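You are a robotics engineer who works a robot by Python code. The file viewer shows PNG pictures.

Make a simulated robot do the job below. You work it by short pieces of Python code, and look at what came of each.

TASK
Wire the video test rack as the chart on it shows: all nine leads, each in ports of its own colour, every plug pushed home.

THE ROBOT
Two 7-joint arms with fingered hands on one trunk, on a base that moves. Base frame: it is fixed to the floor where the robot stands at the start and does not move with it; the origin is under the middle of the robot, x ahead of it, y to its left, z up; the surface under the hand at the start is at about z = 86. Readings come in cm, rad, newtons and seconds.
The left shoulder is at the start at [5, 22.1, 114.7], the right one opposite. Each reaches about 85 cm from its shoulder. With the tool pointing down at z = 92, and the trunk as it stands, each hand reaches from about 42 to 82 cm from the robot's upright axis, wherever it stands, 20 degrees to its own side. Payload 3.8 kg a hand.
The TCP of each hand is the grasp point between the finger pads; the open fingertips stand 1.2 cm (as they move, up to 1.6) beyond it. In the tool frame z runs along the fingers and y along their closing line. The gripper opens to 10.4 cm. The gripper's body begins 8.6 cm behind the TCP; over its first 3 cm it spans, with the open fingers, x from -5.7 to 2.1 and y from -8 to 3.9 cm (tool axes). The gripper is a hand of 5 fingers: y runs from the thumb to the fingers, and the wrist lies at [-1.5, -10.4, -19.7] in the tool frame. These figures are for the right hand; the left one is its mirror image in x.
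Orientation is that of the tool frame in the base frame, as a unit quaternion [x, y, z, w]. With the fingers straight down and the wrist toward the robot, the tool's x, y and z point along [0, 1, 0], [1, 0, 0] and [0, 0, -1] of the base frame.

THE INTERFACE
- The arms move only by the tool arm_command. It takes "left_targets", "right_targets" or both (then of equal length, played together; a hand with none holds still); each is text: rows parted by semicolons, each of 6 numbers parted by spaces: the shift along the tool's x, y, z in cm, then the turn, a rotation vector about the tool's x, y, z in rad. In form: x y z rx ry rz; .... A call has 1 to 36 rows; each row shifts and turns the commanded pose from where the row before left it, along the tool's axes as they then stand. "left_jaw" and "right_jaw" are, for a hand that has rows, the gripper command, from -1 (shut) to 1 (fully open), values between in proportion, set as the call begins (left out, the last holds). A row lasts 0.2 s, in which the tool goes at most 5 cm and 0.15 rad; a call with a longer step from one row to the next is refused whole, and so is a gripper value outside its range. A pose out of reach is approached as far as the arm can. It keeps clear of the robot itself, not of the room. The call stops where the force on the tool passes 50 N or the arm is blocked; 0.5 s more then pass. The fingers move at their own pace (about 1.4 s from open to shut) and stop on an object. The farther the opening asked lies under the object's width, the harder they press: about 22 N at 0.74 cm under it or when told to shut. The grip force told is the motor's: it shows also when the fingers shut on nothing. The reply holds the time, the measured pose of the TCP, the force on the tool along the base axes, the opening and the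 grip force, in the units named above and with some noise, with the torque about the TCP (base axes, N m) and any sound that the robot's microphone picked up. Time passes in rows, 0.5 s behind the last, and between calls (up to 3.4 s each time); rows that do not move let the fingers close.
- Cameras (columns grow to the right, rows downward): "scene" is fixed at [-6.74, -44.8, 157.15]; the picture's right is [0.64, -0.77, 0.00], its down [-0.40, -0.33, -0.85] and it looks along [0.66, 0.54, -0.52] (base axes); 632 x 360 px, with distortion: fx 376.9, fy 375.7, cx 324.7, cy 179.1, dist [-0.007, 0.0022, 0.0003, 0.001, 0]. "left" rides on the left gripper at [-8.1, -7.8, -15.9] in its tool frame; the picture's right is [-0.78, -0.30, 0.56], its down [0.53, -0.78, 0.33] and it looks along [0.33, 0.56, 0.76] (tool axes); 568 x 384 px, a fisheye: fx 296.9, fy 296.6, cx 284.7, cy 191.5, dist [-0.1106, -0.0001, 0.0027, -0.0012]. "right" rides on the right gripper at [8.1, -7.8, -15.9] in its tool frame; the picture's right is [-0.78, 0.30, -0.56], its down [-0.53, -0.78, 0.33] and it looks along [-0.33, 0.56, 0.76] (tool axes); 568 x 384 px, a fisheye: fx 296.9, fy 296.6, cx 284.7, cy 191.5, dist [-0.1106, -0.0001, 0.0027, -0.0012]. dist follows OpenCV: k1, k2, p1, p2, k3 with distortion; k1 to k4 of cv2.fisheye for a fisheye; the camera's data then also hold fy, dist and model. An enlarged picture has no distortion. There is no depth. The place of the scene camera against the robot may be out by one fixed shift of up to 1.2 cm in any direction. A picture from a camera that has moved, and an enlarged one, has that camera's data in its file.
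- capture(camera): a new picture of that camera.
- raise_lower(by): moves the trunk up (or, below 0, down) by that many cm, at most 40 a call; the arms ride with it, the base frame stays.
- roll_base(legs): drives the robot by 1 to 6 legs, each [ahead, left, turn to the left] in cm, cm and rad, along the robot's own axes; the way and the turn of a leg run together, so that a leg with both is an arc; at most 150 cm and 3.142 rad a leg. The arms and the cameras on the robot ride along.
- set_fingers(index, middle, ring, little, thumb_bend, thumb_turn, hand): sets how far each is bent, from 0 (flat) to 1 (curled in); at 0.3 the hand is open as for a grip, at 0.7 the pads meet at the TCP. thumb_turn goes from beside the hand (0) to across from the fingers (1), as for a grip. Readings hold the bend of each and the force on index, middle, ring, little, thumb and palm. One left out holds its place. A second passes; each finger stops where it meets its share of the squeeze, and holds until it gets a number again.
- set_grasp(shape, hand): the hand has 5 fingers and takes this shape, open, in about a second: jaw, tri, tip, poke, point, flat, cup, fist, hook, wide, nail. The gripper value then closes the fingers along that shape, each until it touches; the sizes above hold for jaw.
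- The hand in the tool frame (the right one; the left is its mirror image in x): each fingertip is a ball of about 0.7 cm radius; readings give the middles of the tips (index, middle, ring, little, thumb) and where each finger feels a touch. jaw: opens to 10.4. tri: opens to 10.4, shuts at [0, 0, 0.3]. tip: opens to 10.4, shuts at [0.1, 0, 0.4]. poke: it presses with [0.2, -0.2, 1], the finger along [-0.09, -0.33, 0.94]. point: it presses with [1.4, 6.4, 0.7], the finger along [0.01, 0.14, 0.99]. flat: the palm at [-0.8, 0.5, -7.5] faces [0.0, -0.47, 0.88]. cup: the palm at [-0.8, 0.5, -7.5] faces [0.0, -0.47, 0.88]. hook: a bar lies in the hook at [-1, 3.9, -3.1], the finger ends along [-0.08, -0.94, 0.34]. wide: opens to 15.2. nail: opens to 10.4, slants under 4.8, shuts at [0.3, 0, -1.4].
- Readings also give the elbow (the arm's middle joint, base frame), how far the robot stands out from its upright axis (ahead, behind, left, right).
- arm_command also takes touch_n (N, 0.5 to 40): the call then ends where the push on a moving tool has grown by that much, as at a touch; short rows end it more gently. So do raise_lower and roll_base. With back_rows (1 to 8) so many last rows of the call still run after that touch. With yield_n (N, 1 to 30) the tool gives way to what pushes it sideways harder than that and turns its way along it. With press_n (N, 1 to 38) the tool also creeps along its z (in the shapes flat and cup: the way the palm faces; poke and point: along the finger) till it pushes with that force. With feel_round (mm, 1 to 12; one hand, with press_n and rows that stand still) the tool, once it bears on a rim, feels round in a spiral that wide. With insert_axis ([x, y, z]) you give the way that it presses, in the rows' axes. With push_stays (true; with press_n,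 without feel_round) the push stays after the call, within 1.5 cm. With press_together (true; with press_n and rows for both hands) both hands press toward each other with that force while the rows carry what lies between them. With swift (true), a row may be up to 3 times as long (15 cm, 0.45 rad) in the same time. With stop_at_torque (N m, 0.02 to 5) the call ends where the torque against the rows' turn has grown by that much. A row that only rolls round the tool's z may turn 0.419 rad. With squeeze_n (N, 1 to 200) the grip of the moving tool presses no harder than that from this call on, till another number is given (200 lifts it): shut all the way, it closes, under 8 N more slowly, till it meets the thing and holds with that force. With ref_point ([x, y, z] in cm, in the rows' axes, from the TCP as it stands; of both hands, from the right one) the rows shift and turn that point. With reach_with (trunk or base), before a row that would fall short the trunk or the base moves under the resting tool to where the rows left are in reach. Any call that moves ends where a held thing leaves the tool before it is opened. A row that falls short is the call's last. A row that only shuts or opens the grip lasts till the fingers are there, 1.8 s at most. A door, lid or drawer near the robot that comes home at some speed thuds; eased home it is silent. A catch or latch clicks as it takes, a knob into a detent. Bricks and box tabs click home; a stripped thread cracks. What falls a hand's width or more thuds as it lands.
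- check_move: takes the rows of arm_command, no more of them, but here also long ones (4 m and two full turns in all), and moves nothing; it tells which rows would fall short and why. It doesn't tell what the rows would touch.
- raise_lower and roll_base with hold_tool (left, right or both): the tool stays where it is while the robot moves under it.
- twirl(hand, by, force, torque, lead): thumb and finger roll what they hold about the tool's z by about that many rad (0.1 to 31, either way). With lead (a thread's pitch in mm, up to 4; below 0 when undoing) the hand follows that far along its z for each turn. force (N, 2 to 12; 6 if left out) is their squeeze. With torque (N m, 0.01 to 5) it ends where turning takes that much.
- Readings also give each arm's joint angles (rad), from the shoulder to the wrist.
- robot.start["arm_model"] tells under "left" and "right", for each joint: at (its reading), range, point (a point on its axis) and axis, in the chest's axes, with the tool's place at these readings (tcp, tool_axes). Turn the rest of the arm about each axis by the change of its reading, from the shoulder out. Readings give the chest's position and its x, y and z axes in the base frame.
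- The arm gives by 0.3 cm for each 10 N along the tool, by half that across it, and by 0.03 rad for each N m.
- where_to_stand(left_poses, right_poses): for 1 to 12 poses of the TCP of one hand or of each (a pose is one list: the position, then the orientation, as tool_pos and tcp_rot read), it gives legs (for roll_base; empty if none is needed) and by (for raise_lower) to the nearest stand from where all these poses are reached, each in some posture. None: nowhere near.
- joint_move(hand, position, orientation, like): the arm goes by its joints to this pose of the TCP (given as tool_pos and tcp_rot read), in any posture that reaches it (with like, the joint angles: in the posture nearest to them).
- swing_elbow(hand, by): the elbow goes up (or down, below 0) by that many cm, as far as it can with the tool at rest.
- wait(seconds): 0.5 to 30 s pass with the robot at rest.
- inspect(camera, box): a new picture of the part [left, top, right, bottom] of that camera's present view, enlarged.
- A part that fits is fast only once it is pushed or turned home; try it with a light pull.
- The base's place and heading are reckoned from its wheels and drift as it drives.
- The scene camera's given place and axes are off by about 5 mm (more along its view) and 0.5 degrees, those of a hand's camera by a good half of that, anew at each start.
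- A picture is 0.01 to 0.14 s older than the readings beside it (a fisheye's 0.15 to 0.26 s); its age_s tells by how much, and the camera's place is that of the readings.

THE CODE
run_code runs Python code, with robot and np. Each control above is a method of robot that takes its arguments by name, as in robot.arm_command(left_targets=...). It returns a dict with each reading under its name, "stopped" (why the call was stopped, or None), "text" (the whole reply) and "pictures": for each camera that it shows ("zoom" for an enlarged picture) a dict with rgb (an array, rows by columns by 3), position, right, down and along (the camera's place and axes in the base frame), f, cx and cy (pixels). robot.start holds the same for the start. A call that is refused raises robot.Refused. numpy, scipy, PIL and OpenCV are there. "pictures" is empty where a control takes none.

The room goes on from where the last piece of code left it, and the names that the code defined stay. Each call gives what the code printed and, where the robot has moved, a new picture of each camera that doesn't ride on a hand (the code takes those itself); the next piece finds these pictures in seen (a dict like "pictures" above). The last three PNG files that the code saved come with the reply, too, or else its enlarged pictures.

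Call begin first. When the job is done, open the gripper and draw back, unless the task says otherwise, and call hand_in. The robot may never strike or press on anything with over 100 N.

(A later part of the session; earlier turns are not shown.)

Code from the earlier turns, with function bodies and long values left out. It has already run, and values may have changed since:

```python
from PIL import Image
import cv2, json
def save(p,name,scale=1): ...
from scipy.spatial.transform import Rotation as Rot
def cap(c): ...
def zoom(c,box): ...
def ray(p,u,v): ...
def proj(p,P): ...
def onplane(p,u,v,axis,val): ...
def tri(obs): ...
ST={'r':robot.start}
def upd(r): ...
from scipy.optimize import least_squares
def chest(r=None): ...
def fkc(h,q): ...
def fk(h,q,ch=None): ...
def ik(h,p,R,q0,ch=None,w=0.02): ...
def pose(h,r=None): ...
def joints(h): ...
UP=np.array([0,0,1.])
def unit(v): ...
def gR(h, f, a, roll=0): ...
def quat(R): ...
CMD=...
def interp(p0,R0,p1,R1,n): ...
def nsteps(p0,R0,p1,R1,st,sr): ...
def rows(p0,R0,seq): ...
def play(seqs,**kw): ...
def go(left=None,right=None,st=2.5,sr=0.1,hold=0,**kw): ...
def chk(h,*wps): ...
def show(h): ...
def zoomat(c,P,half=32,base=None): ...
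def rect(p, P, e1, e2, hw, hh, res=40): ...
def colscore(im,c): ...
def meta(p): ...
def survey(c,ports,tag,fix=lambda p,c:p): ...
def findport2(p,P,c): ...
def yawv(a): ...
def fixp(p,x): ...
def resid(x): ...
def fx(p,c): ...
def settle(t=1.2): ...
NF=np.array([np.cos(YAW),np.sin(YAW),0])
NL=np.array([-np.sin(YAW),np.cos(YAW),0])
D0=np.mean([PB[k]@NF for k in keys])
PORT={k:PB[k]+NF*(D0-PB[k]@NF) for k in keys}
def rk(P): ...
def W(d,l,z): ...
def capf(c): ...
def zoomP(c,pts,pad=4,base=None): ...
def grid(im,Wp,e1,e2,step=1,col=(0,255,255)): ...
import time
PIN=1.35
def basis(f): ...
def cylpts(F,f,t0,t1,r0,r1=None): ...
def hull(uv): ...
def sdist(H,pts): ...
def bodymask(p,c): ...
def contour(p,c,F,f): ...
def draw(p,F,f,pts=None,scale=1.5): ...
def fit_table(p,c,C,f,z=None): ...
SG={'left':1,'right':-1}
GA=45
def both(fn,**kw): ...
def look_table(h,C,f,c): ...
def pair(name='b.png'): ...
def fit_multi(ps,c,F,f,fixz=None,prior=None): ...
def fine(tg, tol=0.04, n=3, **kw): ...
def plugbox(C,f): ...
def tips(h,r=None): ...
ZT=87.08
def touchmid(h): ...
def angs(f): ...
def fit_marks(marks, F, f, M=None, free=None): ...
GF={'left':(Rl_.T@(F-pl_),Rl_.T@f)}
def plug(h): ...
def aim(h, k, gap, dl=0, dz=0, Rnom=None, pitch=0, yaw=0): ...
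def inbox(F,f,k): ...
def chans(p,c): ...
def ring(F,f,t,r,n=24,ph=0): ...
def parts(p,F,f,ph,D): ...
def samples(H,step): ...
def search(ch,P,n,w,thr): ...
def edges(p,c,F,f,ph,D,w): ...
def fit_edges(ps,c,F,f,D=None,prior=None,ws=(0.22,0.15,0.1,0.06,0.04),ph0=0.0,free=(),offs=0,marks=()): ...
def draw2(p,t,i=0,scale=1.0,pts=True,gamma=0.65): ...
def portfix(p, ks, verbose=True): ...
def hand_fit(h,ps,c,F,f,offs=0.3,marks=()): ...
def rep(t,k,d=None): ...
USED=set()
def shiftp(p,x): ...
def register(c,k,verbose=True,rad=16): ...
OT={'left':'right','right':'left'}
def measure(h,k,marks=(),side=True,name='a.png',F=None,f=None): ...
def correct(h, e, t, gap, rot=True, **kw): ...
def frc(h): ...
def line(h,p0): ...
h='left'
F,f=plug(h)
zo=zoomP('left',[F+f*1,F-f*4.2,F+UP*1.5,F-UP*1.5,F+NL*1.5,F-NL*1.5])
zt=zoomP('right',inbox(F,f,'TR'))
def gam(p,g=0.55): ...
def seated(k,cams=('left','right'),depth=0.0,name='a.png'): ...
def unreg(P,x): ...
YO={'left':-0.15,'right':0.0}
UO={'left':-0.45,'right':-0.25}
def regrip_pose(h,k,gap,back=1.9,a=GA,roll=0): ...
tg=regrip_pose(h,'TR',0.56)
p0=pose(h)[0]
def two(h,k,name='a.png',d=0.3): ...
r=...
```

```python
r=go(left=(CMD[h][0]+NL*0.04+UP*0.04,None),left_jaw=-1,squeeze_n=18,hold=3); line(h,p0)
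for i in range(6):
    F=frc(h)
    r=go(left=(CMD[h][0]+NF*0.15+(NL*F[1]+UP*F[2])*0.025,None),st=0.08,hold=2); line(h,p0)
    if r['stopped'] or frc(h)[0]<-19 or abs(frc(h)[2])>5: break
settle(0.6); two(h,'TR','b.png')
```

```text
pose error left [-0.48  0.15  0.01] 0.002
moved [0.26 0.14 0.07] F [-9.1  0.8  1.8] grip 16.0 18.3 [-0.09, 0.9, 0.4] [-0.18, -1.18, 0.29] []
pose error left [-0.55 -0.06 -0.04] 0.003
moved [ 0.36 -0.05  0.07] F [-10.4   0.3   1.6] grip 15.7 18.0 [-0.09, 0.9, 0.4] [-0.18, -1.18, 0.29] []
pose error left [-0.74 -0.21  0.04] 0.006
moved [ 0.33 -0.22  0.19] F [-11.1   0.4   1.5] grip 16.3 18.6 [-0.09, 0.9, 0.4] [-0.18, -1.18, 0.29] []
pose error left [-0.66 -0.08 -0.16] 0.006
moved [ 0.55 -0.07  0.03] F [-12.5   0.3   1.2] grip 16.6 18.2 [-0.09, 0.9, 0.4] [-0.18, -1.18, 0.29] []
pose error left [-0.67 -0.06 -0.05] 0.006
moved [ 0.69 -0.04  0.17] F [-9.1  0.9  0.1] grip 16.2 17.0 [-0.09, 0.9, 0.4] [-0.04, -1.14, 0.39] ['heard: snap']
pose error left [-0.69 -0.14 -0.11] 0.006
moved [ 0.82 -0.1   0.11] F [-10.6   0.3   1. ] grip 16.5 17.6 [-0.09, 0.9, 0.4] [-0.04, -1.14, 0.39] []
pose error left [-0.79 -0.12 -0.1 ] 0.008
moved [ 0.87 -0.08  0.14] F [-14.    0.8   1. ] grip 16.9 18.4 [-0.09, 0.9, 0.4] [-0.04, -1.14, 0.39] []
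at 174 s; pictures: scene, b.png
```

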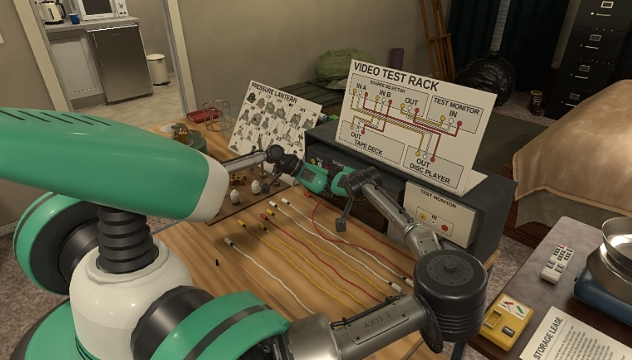

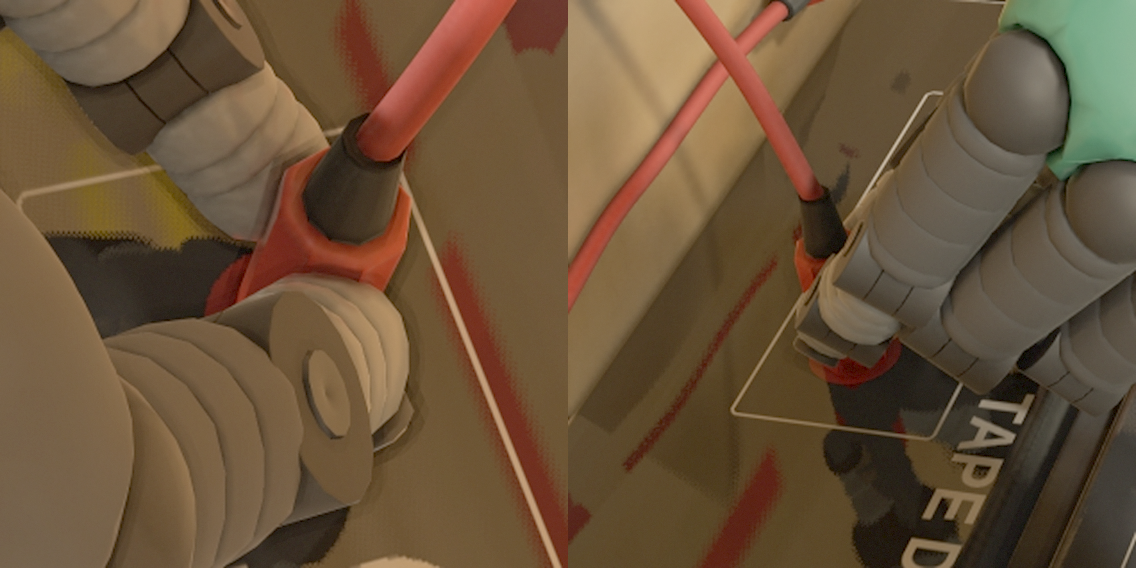

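```python
def release(h,up=3.0,back=2.0):
    p,R=pose(h); F=frc(h)
    go(**{h:(p+NF*0.05,None)},st=0.2,hold=1)
    go(**{h:(None,None),h+'_jaw':-0.66},squeeze_n=200,hold=3); print('released',frc(h),ST['r'][h+'_opening'])
    u=unit(np.cross(NF,R[:,1])); u=u if u[2]>0 else -u
    go(**{h:(CMD[h][0]+u*up*0.6-NF*back*0.3,None)},st=0.6)
    go(**{h:(CMD[h][0]+u*up*0.4-NF*back*0.7,None)},st=1.0); settle()
release('left'); t=seated('TR'); pair()
```

```text
released [-0.6  0.6  0.4] 1.9
  reg left ['AW', 'AR', 'TY'] shift [-0.14, 0.08, 0.06] res 0.007
  reg right [] shift [0.0, 0.0, 0.0] res -1.000
TR gap (d,l,z) [-0.29, 0.04, 0.09] [-1.   0.2] 211
at 190 s; pictures: scene, a.png, b.png
```

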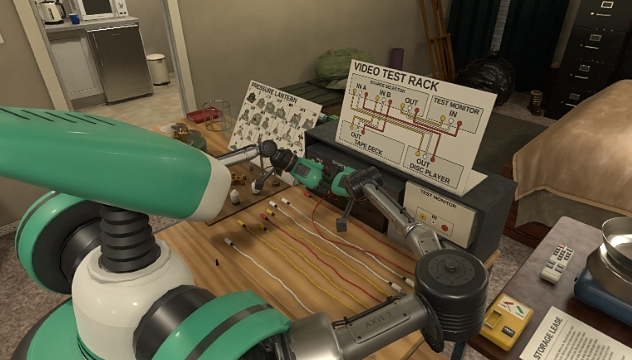

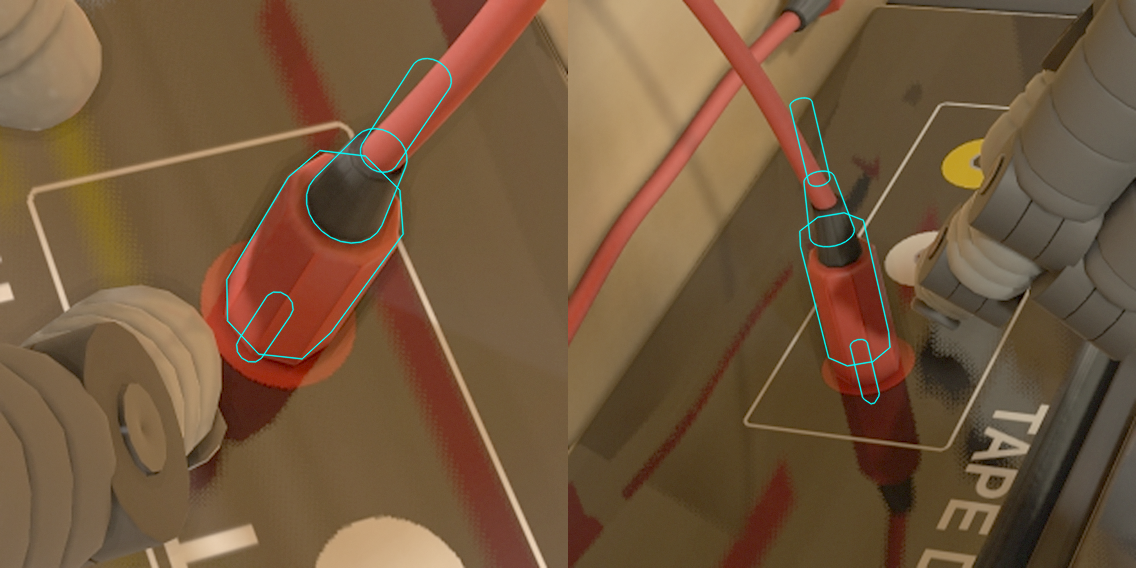

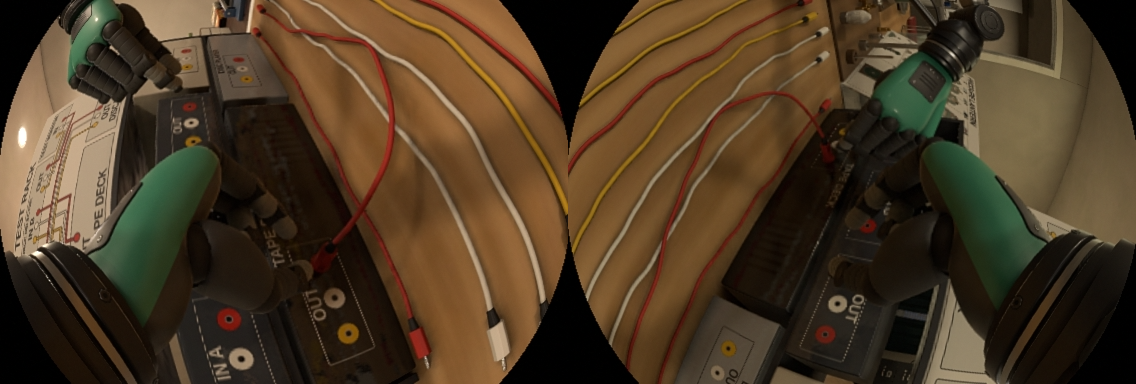

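```python
r=go(left=(W(-14,26,106),gR('left',yawv(0.3),GA)),right=(W(-14,-4,103),gR('right',yawv(-0.5),GA)))
r=go(right=(W(-12,-9,100),gR('right',-NL,30)),hold=1); settle()
def top(c,d0,d1,l0,l1,res=30,z=86.6,step=2,p=None):
    C=W((d0+d1)/2,(l0+l1)/2,z); cs=[W(d,l,z) for d in (d0,d1) for l in (l0,l1)]
    p=p or zoomP(c,cs)
    im,Wp=rect(p,C,-NL,NF,(l1-l0)/2,(d1-d0)/2,res); im=(255*(im/255.)**0.75).astype(np.uint8)
    return grid(im,Wp-NF*D0,NL,NF,step)
Image.fromarray(top('right',-19,1,-20,2,40)).save('a.png'); pair()
```

```text
at 197 s; pictures: scene, a.png, b.png
```

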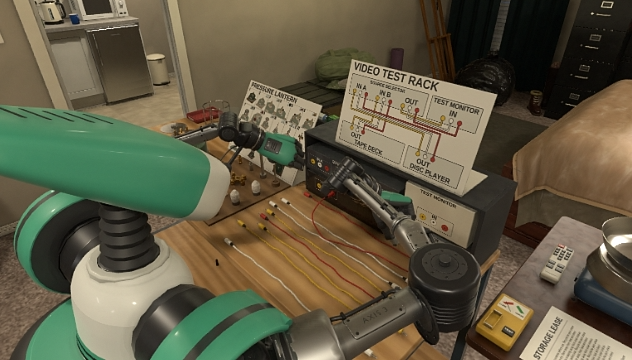

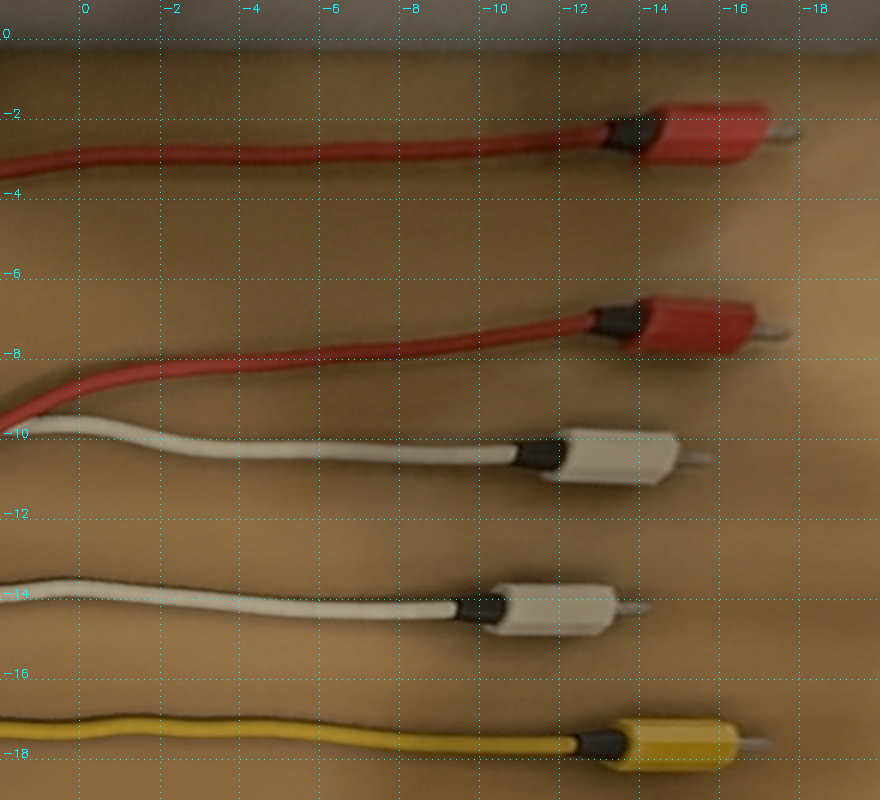

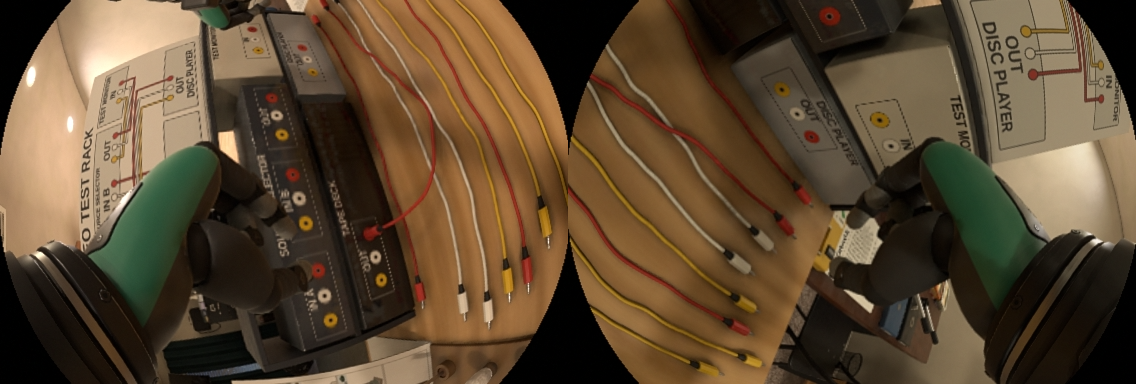

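```python
ZC={'left':86.55,'right':86.8}
def locate(h,C,f,c,name='a.png'):
    z=zoomP(h,plugbox(C,f)); u=fit_table(z,c,C,f,ZC[h]); starts=[]
    if u is not None and u['q']>0.4 and np.linalg.norm(u['C'][:2]-C[:2])<2.0: starts.append((u['F'],u['f']))
    starts.append((np.r_[C[:2],ZC[h]]+f*1.24,f)); best=None
    for F,g in starts:
        t=fit_edges([z],c,F,g,prior=lambda F,g:np.array([g[2]*20,(F[2]-ZC[h])*5]),ws=(0.25,0.15,0.08,0.04))
        if best is None or t['score']>best['score']: best=t
    t=best; print(h,'plug at',rk(t['C']),'yaw',angs(t['f'])[0],'score',round(t['score']))
    ST['loc_'+h]=draw2(z,t,0,0.8,pts=False); return t
def hover(h,C,f,up=5.0,a=None):
    return (np.r_[C[:2],86.7+up]-f*0.5,gR(h,f,a or GA))
def touchdown(h,t,back=1.5,a=None,roll=0):
    f=unit(np.r_[t['f'][:2],0]); R=gR(h,f,a or GA,roll); P=t['F']-f*(back+0.27); P[2]=ZT+0.9
    go(**{h:(P+UP*1.2,R),h+'_jaw':-0.62},st=1.0); go(**{h:(P,R)},st=0.5,hold=2); fine({h:(P,R)},tol=0.12,n=2)
    r=go(**{h:(CMD[h][0]-UP*1.4,None)},st=0.1,touch_n=1.8)
    p=pose(h)[0]; print(h,'down: z %.2f'%p[2],'off',np.round(rk(p)-rk(P),2)[:2],frc(h))
def pinch(h,sq=6):
    r=go(**{h:(None,None),h+'_jaw':-1},squeeze_n=sq,hold=7); r=ST['r']
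    print(h,'pinch open',r[h+'_opening'],'ff',r[h+'_finger forces'][0],r[h+'_finger forces'][4],'F',frc(h),'z',r[h+'_tool_pos'][2],r[h+'_fingertips'][::4],(r.get(h+'_touch') or [None]*5)[::4])
h='right'; C=W(-7.2,-15.3,86.7)
go(right=hover(h,C,-NL),right_jaw=-0.62,st=1.5,hold=1); settle()
t=locate(h,C,-NL,'R'); touchdown(h,t); pinch(h)
go(right=(CMD[h][0]+UP*3,None),st=0.5); settle(0.8); show(h); print(ST['r'][h+'_fingertips'][::4],ST['r'].get(h+'_touch'))
p,R=pose(h); z=zoomP(h,plugbox(p,-NL))
Image.fromarray(np.hstack([ST['loc_'+h],cv2.resize(gam(z),(454,454))])).save('a.png')
```

```text
right plug at [ -7.43 -14.8   86.8 ] yaw -93.9 score 180
STOPPED: stopped in row 13 (right hand): the force on the tool changed by as much as was asked; the commanded pose now lies on the row's line, as far along as the tool got
right down: z 87.12 off [0.14 0.04] [1.1 1.2 0.9]
right pinch open 1.15 ff 2.7 1.7 F [0.1 0.1 1.2] z 87.13 [[0.13, 1.22, 0.39], [-0.06, -1.15, 0.3]] [[0.07, 1.06, 0.68], [0.07, -0.49, 0.43]]
right pos [61.07, -20.24, 89.94] err [-0.04  0.2  -0.18] F [-0.14, -0.01, 0.22] open 1.14 grip 2.7 ff [2.0, 0.0, 0.0, 0.0, 2.0, 0.0] q [1.702, 0.393, -1.831, 1.389, 0.71, -1.695, 0.956]
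[[0.13, 1.22, 0.39], [-0.06, -1.15, 0.3]] [[0.17, 0.64, 0.47], None, None, None, [0.19, -0.63, 0.36]]
at 211 s; pictures: scene, a.png
```

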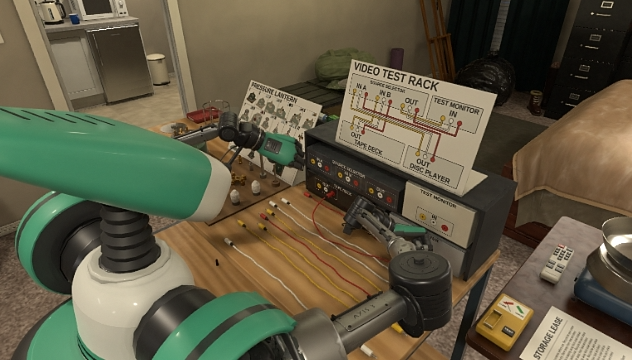

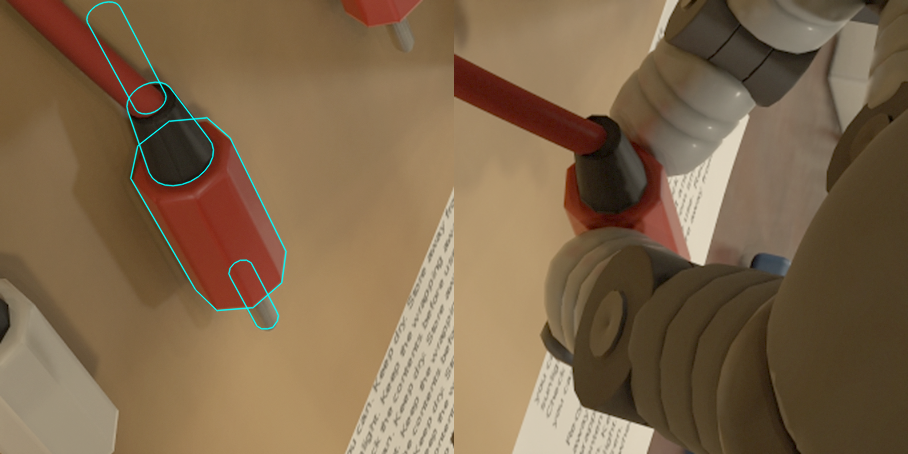

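```python
r=go(right=(None,None),right_jaw=-1,squeeze_n=9,hold=4); show(h); print(ST['r'][h+'_fingertips'][::4],ST['r'].get(h+'_touch'))
def viewer(h,k,dl=17,dz=10,d=-8,yaw=0.1):
    # pose of the other hand, to look at port k from its own side
    o=OT[h]; P=rk(PORT[k]); return (W(d,P[1]+SG[o]*dl,P[2]+dz),gR(o,yawv(-SG[o]*yaw),GA))
GF['right']=(np.array([-0.9,0,1.6]),np.array([-0.707,0,0.707]))
r=go(right=(W(-12,-8,97),gR(h,-NL,GA)),st=1.5)
r=go(right=(W(-11,8,101),gR(h,NF,GA)),left=viewer(h,'BR'),st=1.5,sr=0.08)
tg=aim(h,'BR',2.0); r=go(right=tg,st=1.2,hold=2); settle(); show(h)
def own_fit(h,c,x=None,multi=True):
    # pose of the held plug from the hand's own camera, on the plane between the fingertips
    F,f=plug(h); z=zoomP(h,[F+f*1,F-f*4.2,F+UP*1.7,F-UP*1.7,F+NL*1.5,F-NL*1.5]); p,R=pose(h); y=R[:,1]
    M=tips(h).mean(0)+y*YO[h]
    def prior(Fx,g):
        d=M-Fx; d=d-(d@g)*g; return np.array([(d@y)*6,(g@y)*1.0])
    f0=R@np.array([SG[h]*0.707,0,0.707]); u0=R@np.array([SG[h]*0.707,0,-0.707]); best=None
    starts=[(F,f)]+([(p+u0*(UO[h]-0.2)+y*YO[h]+f0*(0.25+df)+g*1.5,g) for pit in (-0.2,0.0,0.2,0.4) for df in (-0.3,0.3) for g in [unit(f0+u0*pit)]] if multi else [])
    for Fi,fi in starts:
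        t=fit_edges([z],c,Fi,fi,prior=prior,ws=(0.25,0.15,0.08,0.04))
        if best is None or t['score']>best['score']: best=t
    t=best; GF[h]=(R.T@(t['F']-p),R.T@t['f']); ST['own']=draw2(z,t,0,0.8,pts=False,gamma=0.55)
    print('own fit score',round(t['score']),'front f,u,y',np.round([(t['F']-p)@f0,(t['F']-p)@u0,(t['F']-p)@y],2),'pitch in hand %.1f'%np.degrees(np.arcsin(t['f']@u0)),'yaw %.1f'%np.degrees(np.arcsin(t['f']@y)))
    return t
t0=time.time(); own_fit(h,'R'); print(time.time()-t0)
e,t=measure(h,'BR'); pair()
```

```text
right pos [61.07, -20.24, 89.93] err [-0.04  0.2  -0.19] F [-0.08, -0.18, -0.14] open 0.8 grip 3.7 ff [3.5, 0.0, 0.0, 0.0, 3.4, 0.0] q [1.702, 0.393, -1.831, 1.389, 0.71, -1.695, 0.956]
[[0.13, 1.22, 0.39], [-0.03, -1.14, 0.29]] [[0.17, 0.72, 0.47], None, None, None, [0.16, -0.48, 0.42]]
right pos [65.93, 8.8, 99.08] err [-0.26  0.05 -0.37] F [-0.04, 0.04, 0.18] open 0.86 grip 4.6 ff [3.5, 0.1, 0.0, 0.1, 3.4, 0.0] q [1.833, 0.283, -1.763, 1.368, 1.169, -0.567, -0.351]
own fit score 70 front f,u,y [ 1.86 -0.61  0.04] pitch in hand -5.4 yaw 0.6
9.198272705078125
  reg right ['AW', 'OY', 'OW', 'TW'] shift [-0.01, -0.03, -0.11] res 0.006
  reg left ['AW', 'AR', 'BY', 'BR', 'TW'] shift [-0.07, 0.16, -0.15] res 0.008
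tip-port (d,l,z) [-1.919, 0.149, -0.787] yaw,pitch [ 0.3 -4.8] score 114 offs [ 0. -0.  0.]
  in hand (array([-1.02,  0.15,  1.98]), array([-0.64,  0.  ,  0.76]))
at 223 s; pictures: scene, a.png, b.png
```

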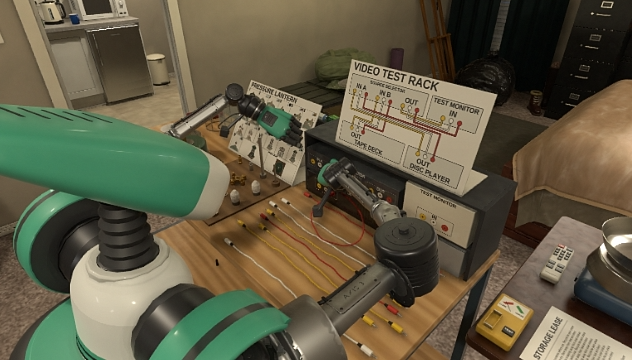

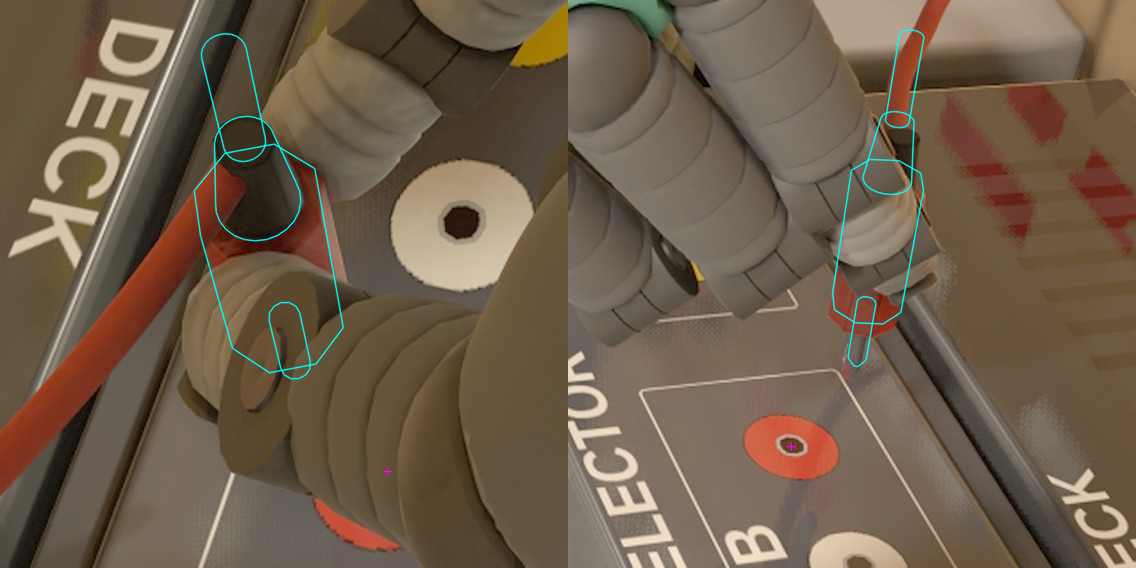

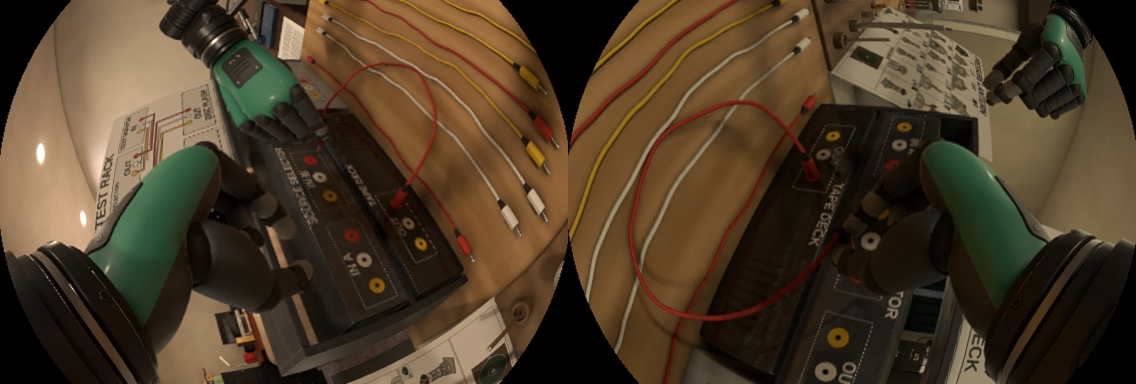

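```python
def refit(h,k,marks,name='a.png'):
    ps,t,xo=ST['m']
    def un(x): a,b=basis(t['f']); return t['F']+x[:3],unit(t['f']+a*x[3]+b*x[4])
    def fun(x):
        F,g=un(x); return np.concatenate([(proj(ps[i],F+g*tt)-[u,v])/(ps[i]['f']/((F-ps[i]['position'])@ps[i]['along'])) for i,tt,u,v in marks]+[x*0.02])
    s=least_squares(fun,np.zeros(5)); F,g=un(s.x); print('marks only',rk(F+g*PIN)-rk(PORT[k]),angs(g),np.abs(s.fun).max())
    best=None
    for ph in (0,np.pi/8):
        u=fit_edges(ps,k[1],F,g,ph0=ph,offs=3.0,marks=marks,ws=(0.1,0.06,0.04))
        if best is None or u['score']>best['score']: best=u
    t=best; e=rep(t,k); p,R=pose(h)
    GF[h]=(R.T@(unreg(t['F'],xo)-p),R.T@Rot.from_rotvec(-xo[3:6]).apply(t['f'])); ST['m']=(ps,t,xo); ims=[]
    for i,z in enumerate(ps):
        im=draw2(z,t,i,1.0,pts=False,gamma=0.55); u,v=proj(z,PORT[k]); cv2.drawMarker(im,(int(round(u)),int(round(v))),(255,0,255),cv2.MARKER_CROSS,9,1); ims.append(im)
    Image.fromarray(np.hstack(ims)).save(name); return e,t
ps=ST['m'][0]
Image.fromarray(np.hstack([cv2.resize(gam(ps[0],0.5)[80:364,120:404],(568,568),interpolation=cv2.INTER_CUBIC),cv2.resize(gam(ps[1],0.5)[100:384,160:444],(568,568),interpolation=cv2.INTER_CUBIC)])).save('b.png')
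e,t=refit(h,'BR',[(1,PIN,278,360),(1,-3.59,332,127),(0,-2.48,257,203)])
```

```text
marks only [-1.85 -0.06 -0.7 ] [-3.  -3.3] 0.008155647180894987
tip-port (d,l,z) [-1.847, -0.054, -0.705] yaw,pitch [-3.  -3.2] score 93 offs [-0. -0.  0.]
at 223 s; pictures: b.png, a.png
```

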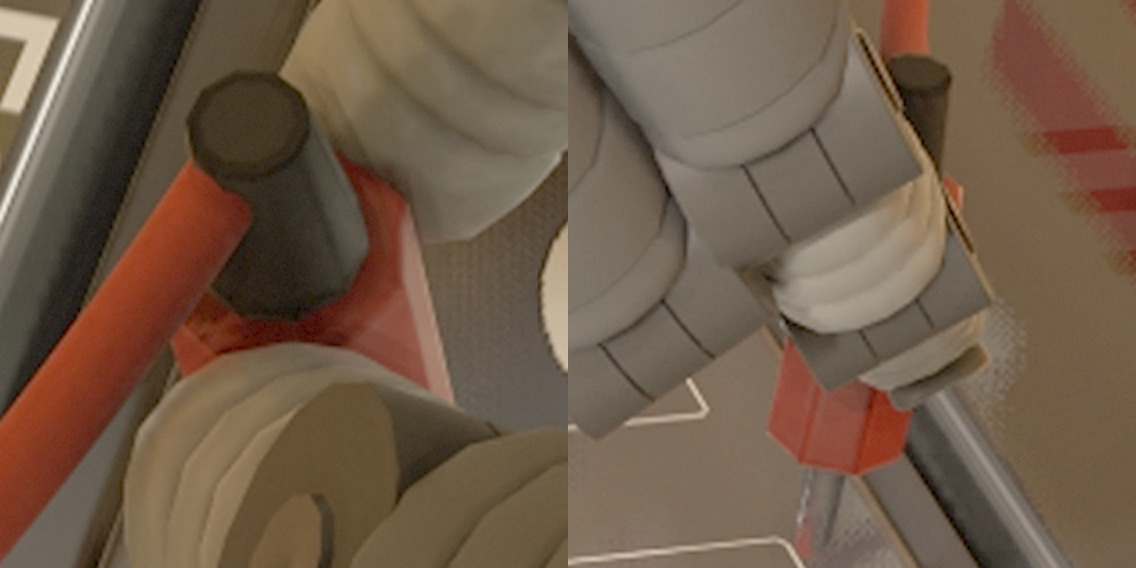

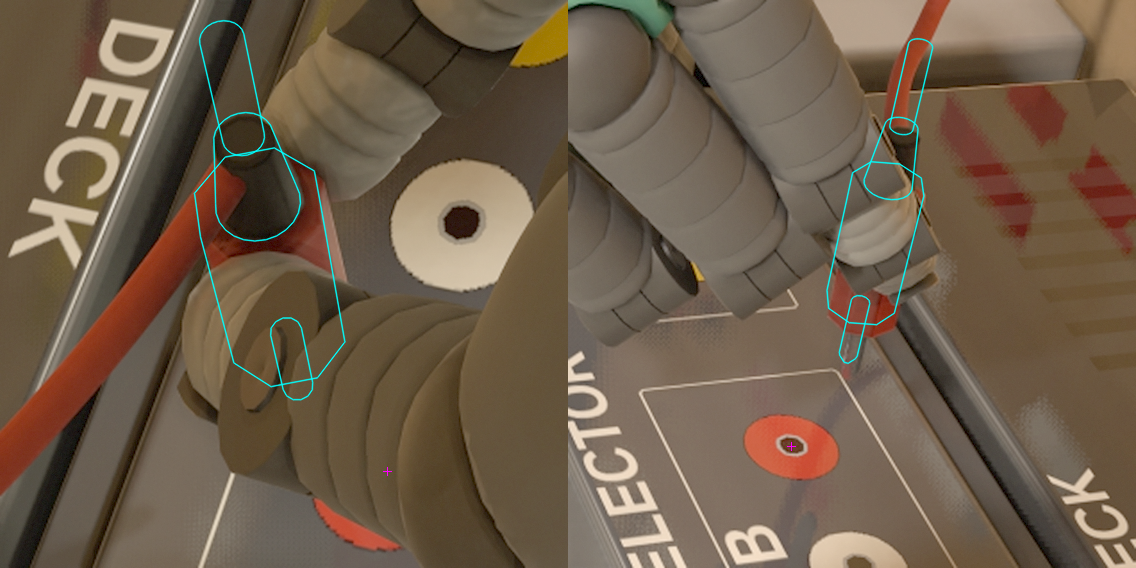

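```python
FLAG={'cab':False}
def edges(p,c,F,f,ph,D,w):
    sc=p['f']/((F-p['position'])@p['along']); H=parts(p,F,f,ph,D); ch=chans(p,c); out={}; cab=FLAG['cab']
    P,n=samples(H['body'],0.05*sc); ok=(sdist(H['rel'],P)>0.06*sc)
    if cab: ok&=(sdist(H['cab'],P)>0.06*sc)
    out['body']=search(ch['col'],P[ok],n[ok],w*sc,0.14)
    P,n=samples(H['rel'],0.035*sc); ok=(sdist(H['cab'],P)>0.05*sc) if cab else np.ones(len(P),bool)
    out['rel']=search(ch['dark'],P[ok],n[ok],w*sc,0.18)
    if cab:
        P,n=samples(H['cab'],0.025*sc); ok=(sdist(H['rel'],P)<-0.01*sc)&(np.linalg.norm(P-proj(p,F-f*(D['L']+D['lr'])),axis=1)<0.3*sc); out['cab']=search(ch['bright'],P[ok],n[ok],w*sc,0.2)
    return out,sc
def draw2(p,t,i=0,scale=1.0,pts=True,gamma=0.65):
    im=cv2.resize(np.asarray(p['rgb']).astype(np.uint8),None,fx=scale,fy=scale,interpolation=cv2.INTER_CUBIC); im=(255*(im/255.)**gamma).astype(np.uint8)
    o=t['offs'][i] if i is not None else 0
    for k,H in parts(p,t['F']+o,t['f'],t['ph'],t['D']).items():
        if k=='cab': continue
        P,n=samples(H,5/scale)
        for u,v in (P+.5)*scale-.5: cv2.circle(im,(int(round(u*16)),int(round(v*16))),10,(0,255,255),-1,cv2.LINE_AA,4)
    return im
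e,t=refit(h,'BR',[(1,PIN,284,377),(1,-3.59,335.5,134),(0,-3.59,244,141)])
print(correct(h,e,t,0.6))
e,t=measure(h,'BR',name='b.png')
```

```text
marks only [-1.72  0.27 -0.71] [ 0.4 -2.8] 0.018884507154802242
tip-port (d,l,z) [-1.713, 0.247, -0.695] yaw,pitch [ 0.2 -2.7] score 164 offs [-0.    0.   -0.01]
{'right': array([-0.02,  0.13,  0.06])}
  reg right ['AW', 'AR', 'OY', 'OW', 'TW'] shift [0.03, 0.08, -0.0] res 0.007
  reg left ['AW', 'AR', 'BY', 'BR', 'TW'] shift [-0.06, 0.15, -0.16] res 0.008
tip-port (d,l,z) [-0.496, -0.175, -0.106] yaw,pitch [-1.3  0.2] score 193 offs [ 0. -0. -0.]
  in hand (array([-1.1 ,  0.15,  2.21]), array([-0.68, -0.02,  0.74]))
at 226 s; pictures: scene, a.png, b.png
```

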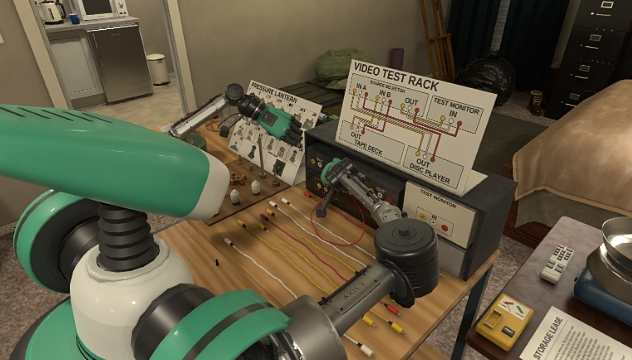

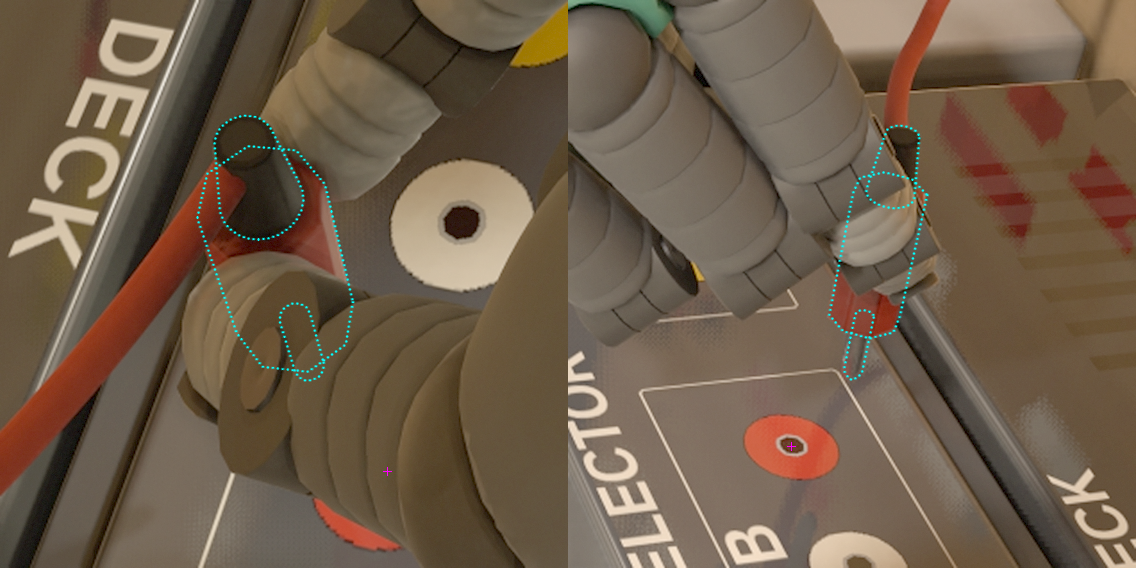

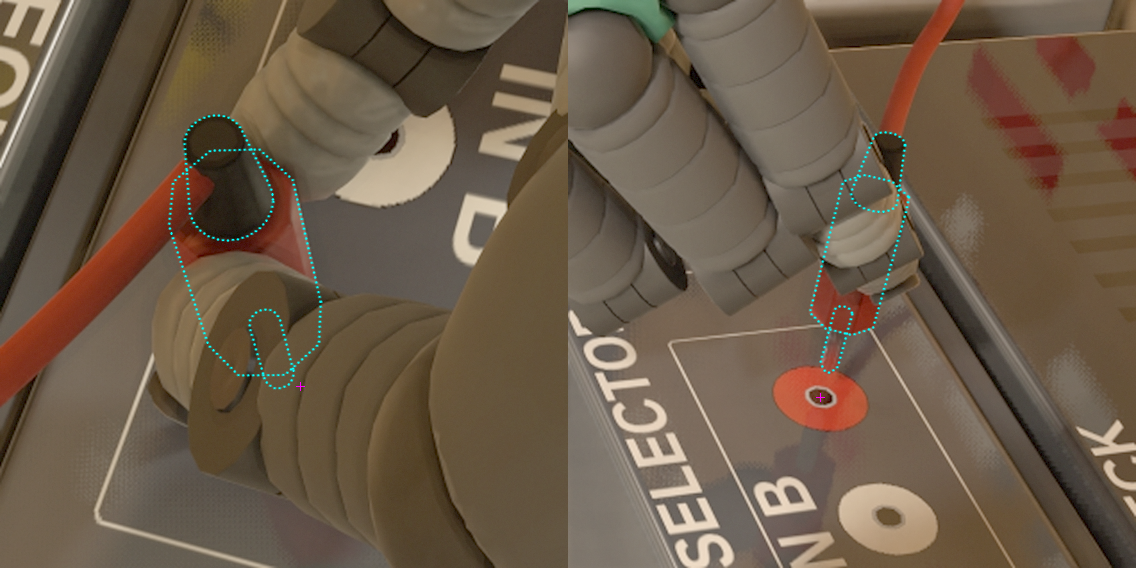

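```python
print(correct(h,e,t,0.3,rot=False))
e,t=measure(h,'BR')
def feed(h,k,e,depth=0.6,fmax=3.2,step=0.15):
    # step forward, holding the measured sideways place on the port's axis
    p0=pose(h)[0]; ref=p0-e[1]*NL-e[2]*UP
    for i in range(14):
        p=pose(h)[0]; d=e[0]+(p-p0)@NF; F=frc(h)
        if d>depth or (F[0]<-fmax and i>0): break
        lat=(ref-p); lat-=NF*(lat@NF)
        r=go(**{h:(CMD[h][0]+NF*step+lat*(0.5 if d<0.15 else 0.15),None)},st=0.08,hold=2)
        p=pose(h)[0]; q=rk(p)-rk(p0)+e; print('  tip',np.round(q,2),'F',frc(h),r[h+'_finger forces'][0],r[h+'_finger forces'][4],r[h+'_opening'])
        if r['stopped']: break
    return rk(pose(h)[0])-rk(p0)+e
if np.hypot(e[1],e[2])<0.2:
    feed(h,'BR',e); settle(0.6); two(h,'BR','b.png',0.8)
```

```text
{'right': array([ 0.15, -0.09,  0.09])}
  reg right ['AW', 'AR', 'OY', 'OW', 'TW'] shift [0.1, -0.06, -0.23] res 0.010
  reg left ['AW', 'AR', 'BY', 'BR', 'TW'] shift [-0.07, 0.16, -0.14] res 0.008
tip-port (d,l,z) [-0.307, -0.053, -0.156] yaw,pitch [-2.6  0.5] score 123 offs [ 0. -0.  0.]
  in hand (array([-1.27,  0.22,  2.16]), array([-0.68, -0.04,  0.73]))
  tip [-0.06  0.14 -0.25] F [ 0.1 -0.1 -0.3] 3.4 3.2 0.8
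  tip [ 0.02  0.13 -0.07] F [ 0.1  0.1 -0. ] 3.4 3.2 0.8
  tip [ 0.23 -0.05 -0.09] F [-0.2 -0.2 -0.1] 3.5 3.4 0.72
  tip [ 0.29 -0.06  0.09] F [ 0.2  0.5 -0.1] 3.4 3.5 0.72
  tip [0.54 0.01 0.2 ] F [-1.7 -0.4  0.6] 3.5 3.8 0.72
  tip [0.62 0.03 0.06] F [-3.  -0.4  0. ] 7.3 7.5 0.87
at 236 s; pictures: scene, a.png, b.png
```

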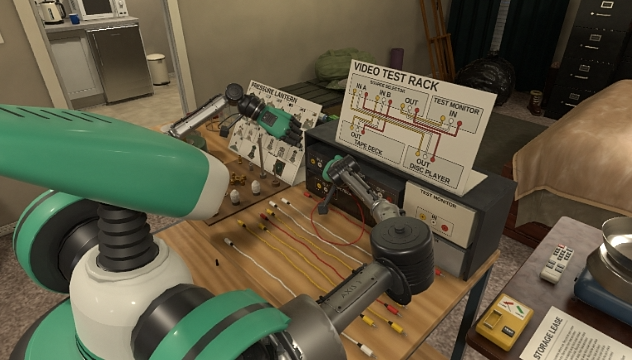

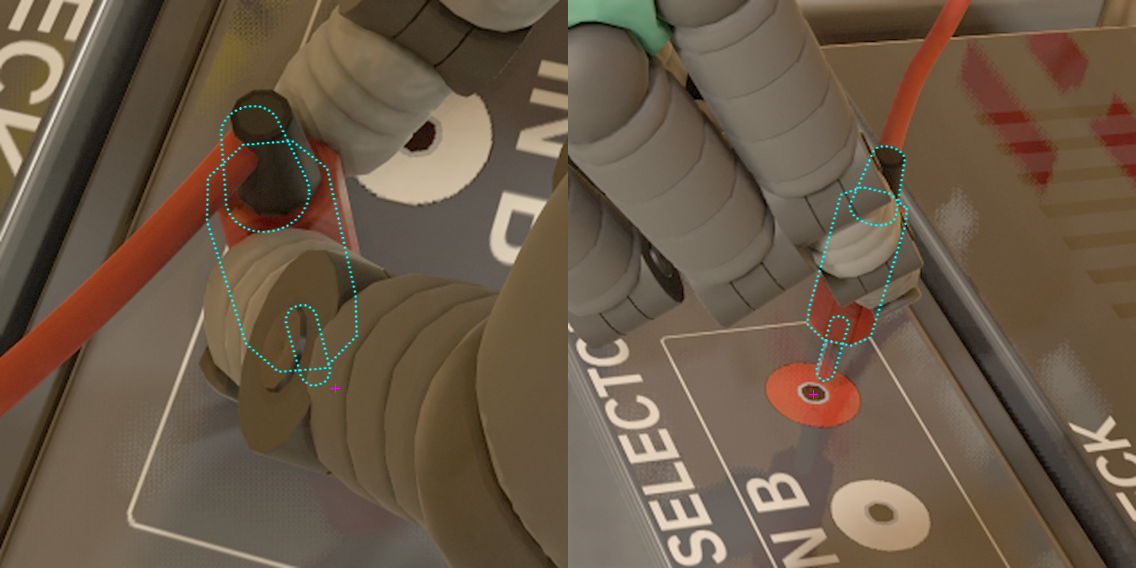

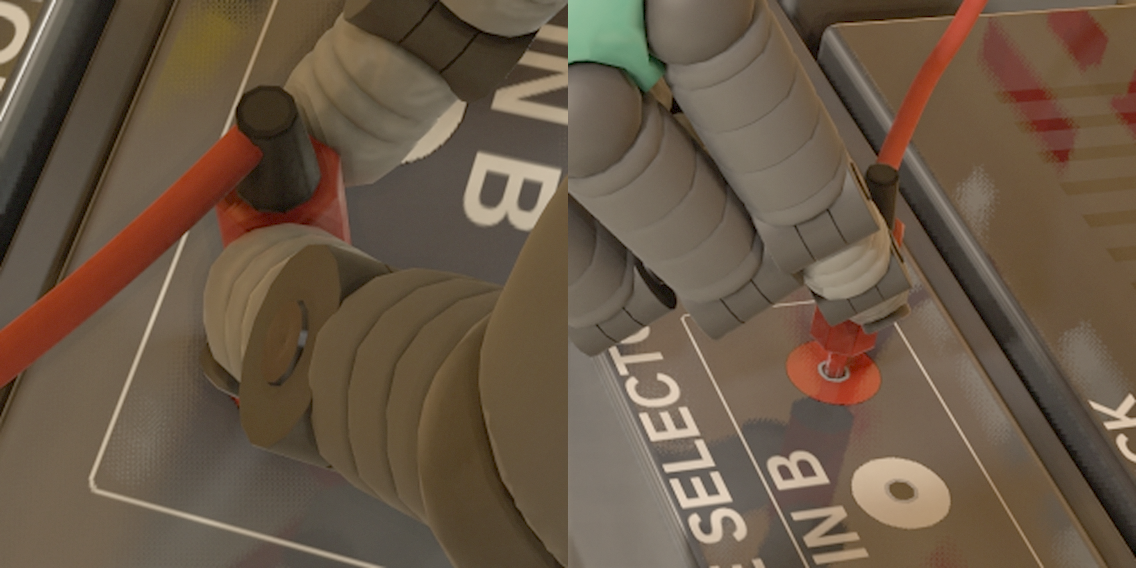

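```python
p,R=pose(h); b=cap(h); print('cam in tool',R.T@(np.array(b['position'])-p))
YO['right']=0.12; UO['right']=-0.38
def snapd(r): return 'snap' in r['text'] or 'click' in r['text']
def regrip(h,k,gap,back=1.85,a=GA,roll=0):
    p,R=pose(h)
    go(**{h:(p,None)},st=0.2,hold=1)
    go(**{h:(None,None),h+'_jaw':-0.66},squeeze_n=200,hold=3); settle(0.5)
    tg=regrip_pose(h,k,gap,back,a,roll); print('regrip shift',rk(tg[0])-rk(pose(h)[0]))
    go(**{h:tg},st=0.3,sr=0.03,hold=2); print(fine({h:tg},tol=0.09,n=3))
    go(**{h:(None,None),h+'_jaw':-1},squeeze_n=7,hold=6)
    r=go(**{h:(None,None),h+'_jaw':-1},squeeze_n=17,hold=3); print('  grip',r[h+'_finger forces'][0],r[h+'_finger forces'][4],r[h+'_opening'],frc(h),(r.get(h+'_touch') or [None]*5)[::4])
def push(h,n=14,fmax=19):
    p0=pose(h)[0]; got=False; after=0
    for i in range(n):
        F=frc(h); step=0.25 if F[0]>-7 and not got else 0.16
        r=go(**{h:(CMD[h][0]+NF*step+(NL*F[1]+UP*F[2])*0.022,None)},st=0.09,hold=2); F=frc(h); d=pose(h)[0]-p0
        s=snapd(r); got|=s; after+=got
        print('  moved',np.round([d@NF,d@NL,d[2]],2),'F',F,r[h+'_finger forces'][0],r[h+'_finger forces'][4],r[h+'_opening'],'SNAP' if s else '')
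        if r['stopped'] or F[0]<-fmax or abs(F[2])>5 or min(r[h+'_finger forces'][0],r[h+'_finger forces'][4])<3: break
        if got and (F[0]<-12.5 or after>=4): break
    return got
import io,contextlib
_play=play
def play(seqs,**kw):
    buf=io.StringIO()
    with contextlib.redirect_stdout(buf): r=_play(seqs,**kw)
    for l in buf.getvalue().splitlines():
        if l.startswith('pose error'):
            hh=l.split()[2]
            if np.linalg.norm(pose(hh)[0]-CMD[hh][0])<1.2 and float(l.split()[-1])<0.04: continue
        print(l[:110])
    return r
regrip(h,'BR',0.78); two(h,'BR','a.png',0.8)
ok=push(h); print(ok); two(h,'BR','b.png',0.2)
```

```text
cam in tool [  7.98  -7.76 -15.94]
  reg right ['AW', 'AR', 'OY', 'OW', 'TW'] shift [0.05, 0.02, 0.02] res 0.011
regrip shift [ 0.51 -0.28 -0.11]
{'right': array([-0.02, -0.03, -0.01])}
  grip 12.7 13.8 0.71 [ 0.6 -0.2  0.4] [[0.32, 0.54, 0.49], [0.19, -0.65, 0.39]]
  moved [ 0.1   0.08 -0.03] F [-3.2 -0.6  0.8] 12.9 14.7 0.75 
  moved [ 0.16 -0.03 -0.06] F [-5.3 -0.4  0.6] 13.0 15.2 0.76 
  moved [0.34 0.16 0.03] F [-8.4 -0.8  0.7] 14.1 15.5 0.79 
STOPPED: stopped in row 4 (right hand): the held thing left the tool; the commanded pose is now the measured o
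  moved [ 1.02 -0.02 -0.21] F [-1.5  0.7  1.2] 0.0 0.0 0.0 
False
at 253 s; pictures: scene, a.png, b.png
```

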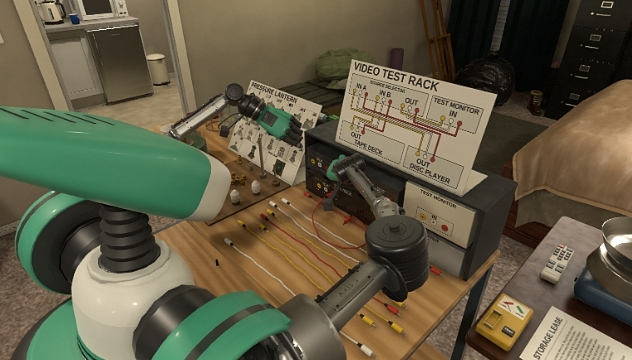

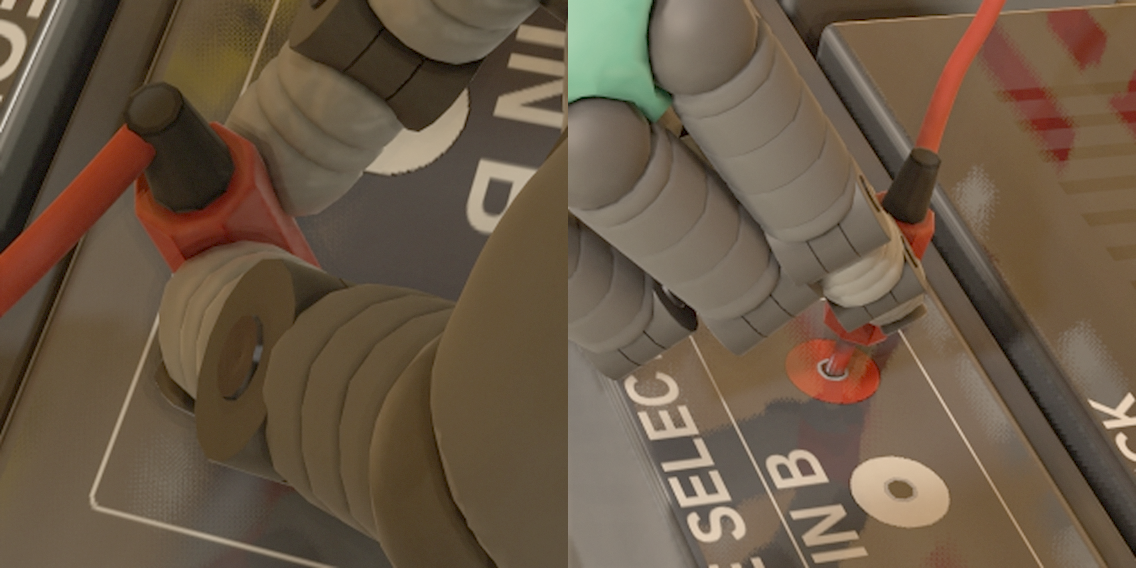

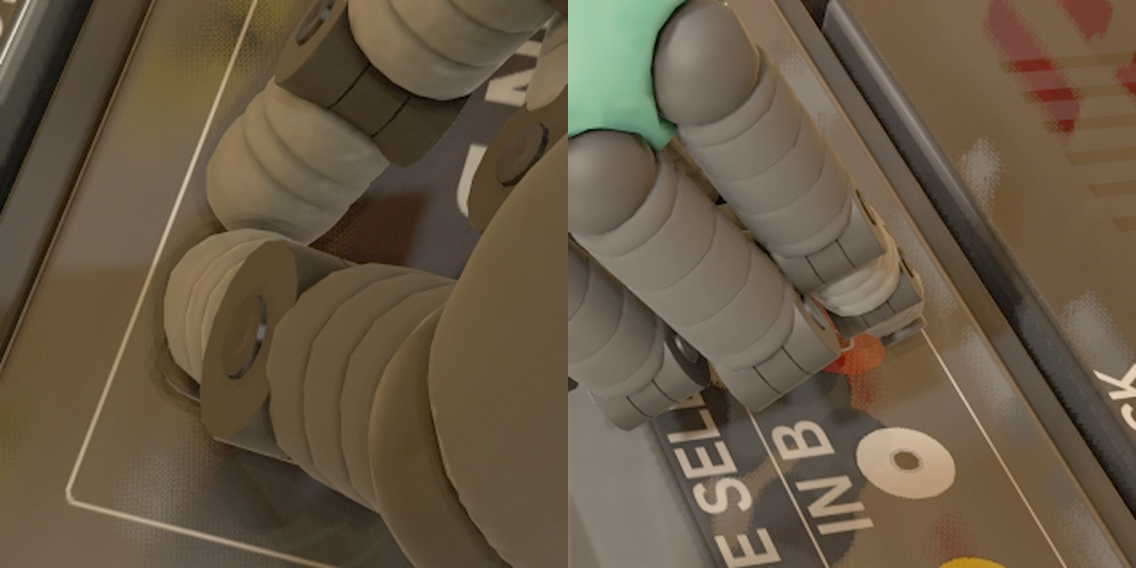

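```python
r=go(right=(CMD[h][0]-NF*3+UP*1,None),st=0.7,squeeze_n=200)
r=go(right=(W(-10,8,104),None),right_jaw=-0.62,hold=1); settle(); pair()
Image.fromarray(top('left',-24,1,4,40,28)).save('a.png')
```

```text
at 257 s; pictures: scene, b.png, a.png
```

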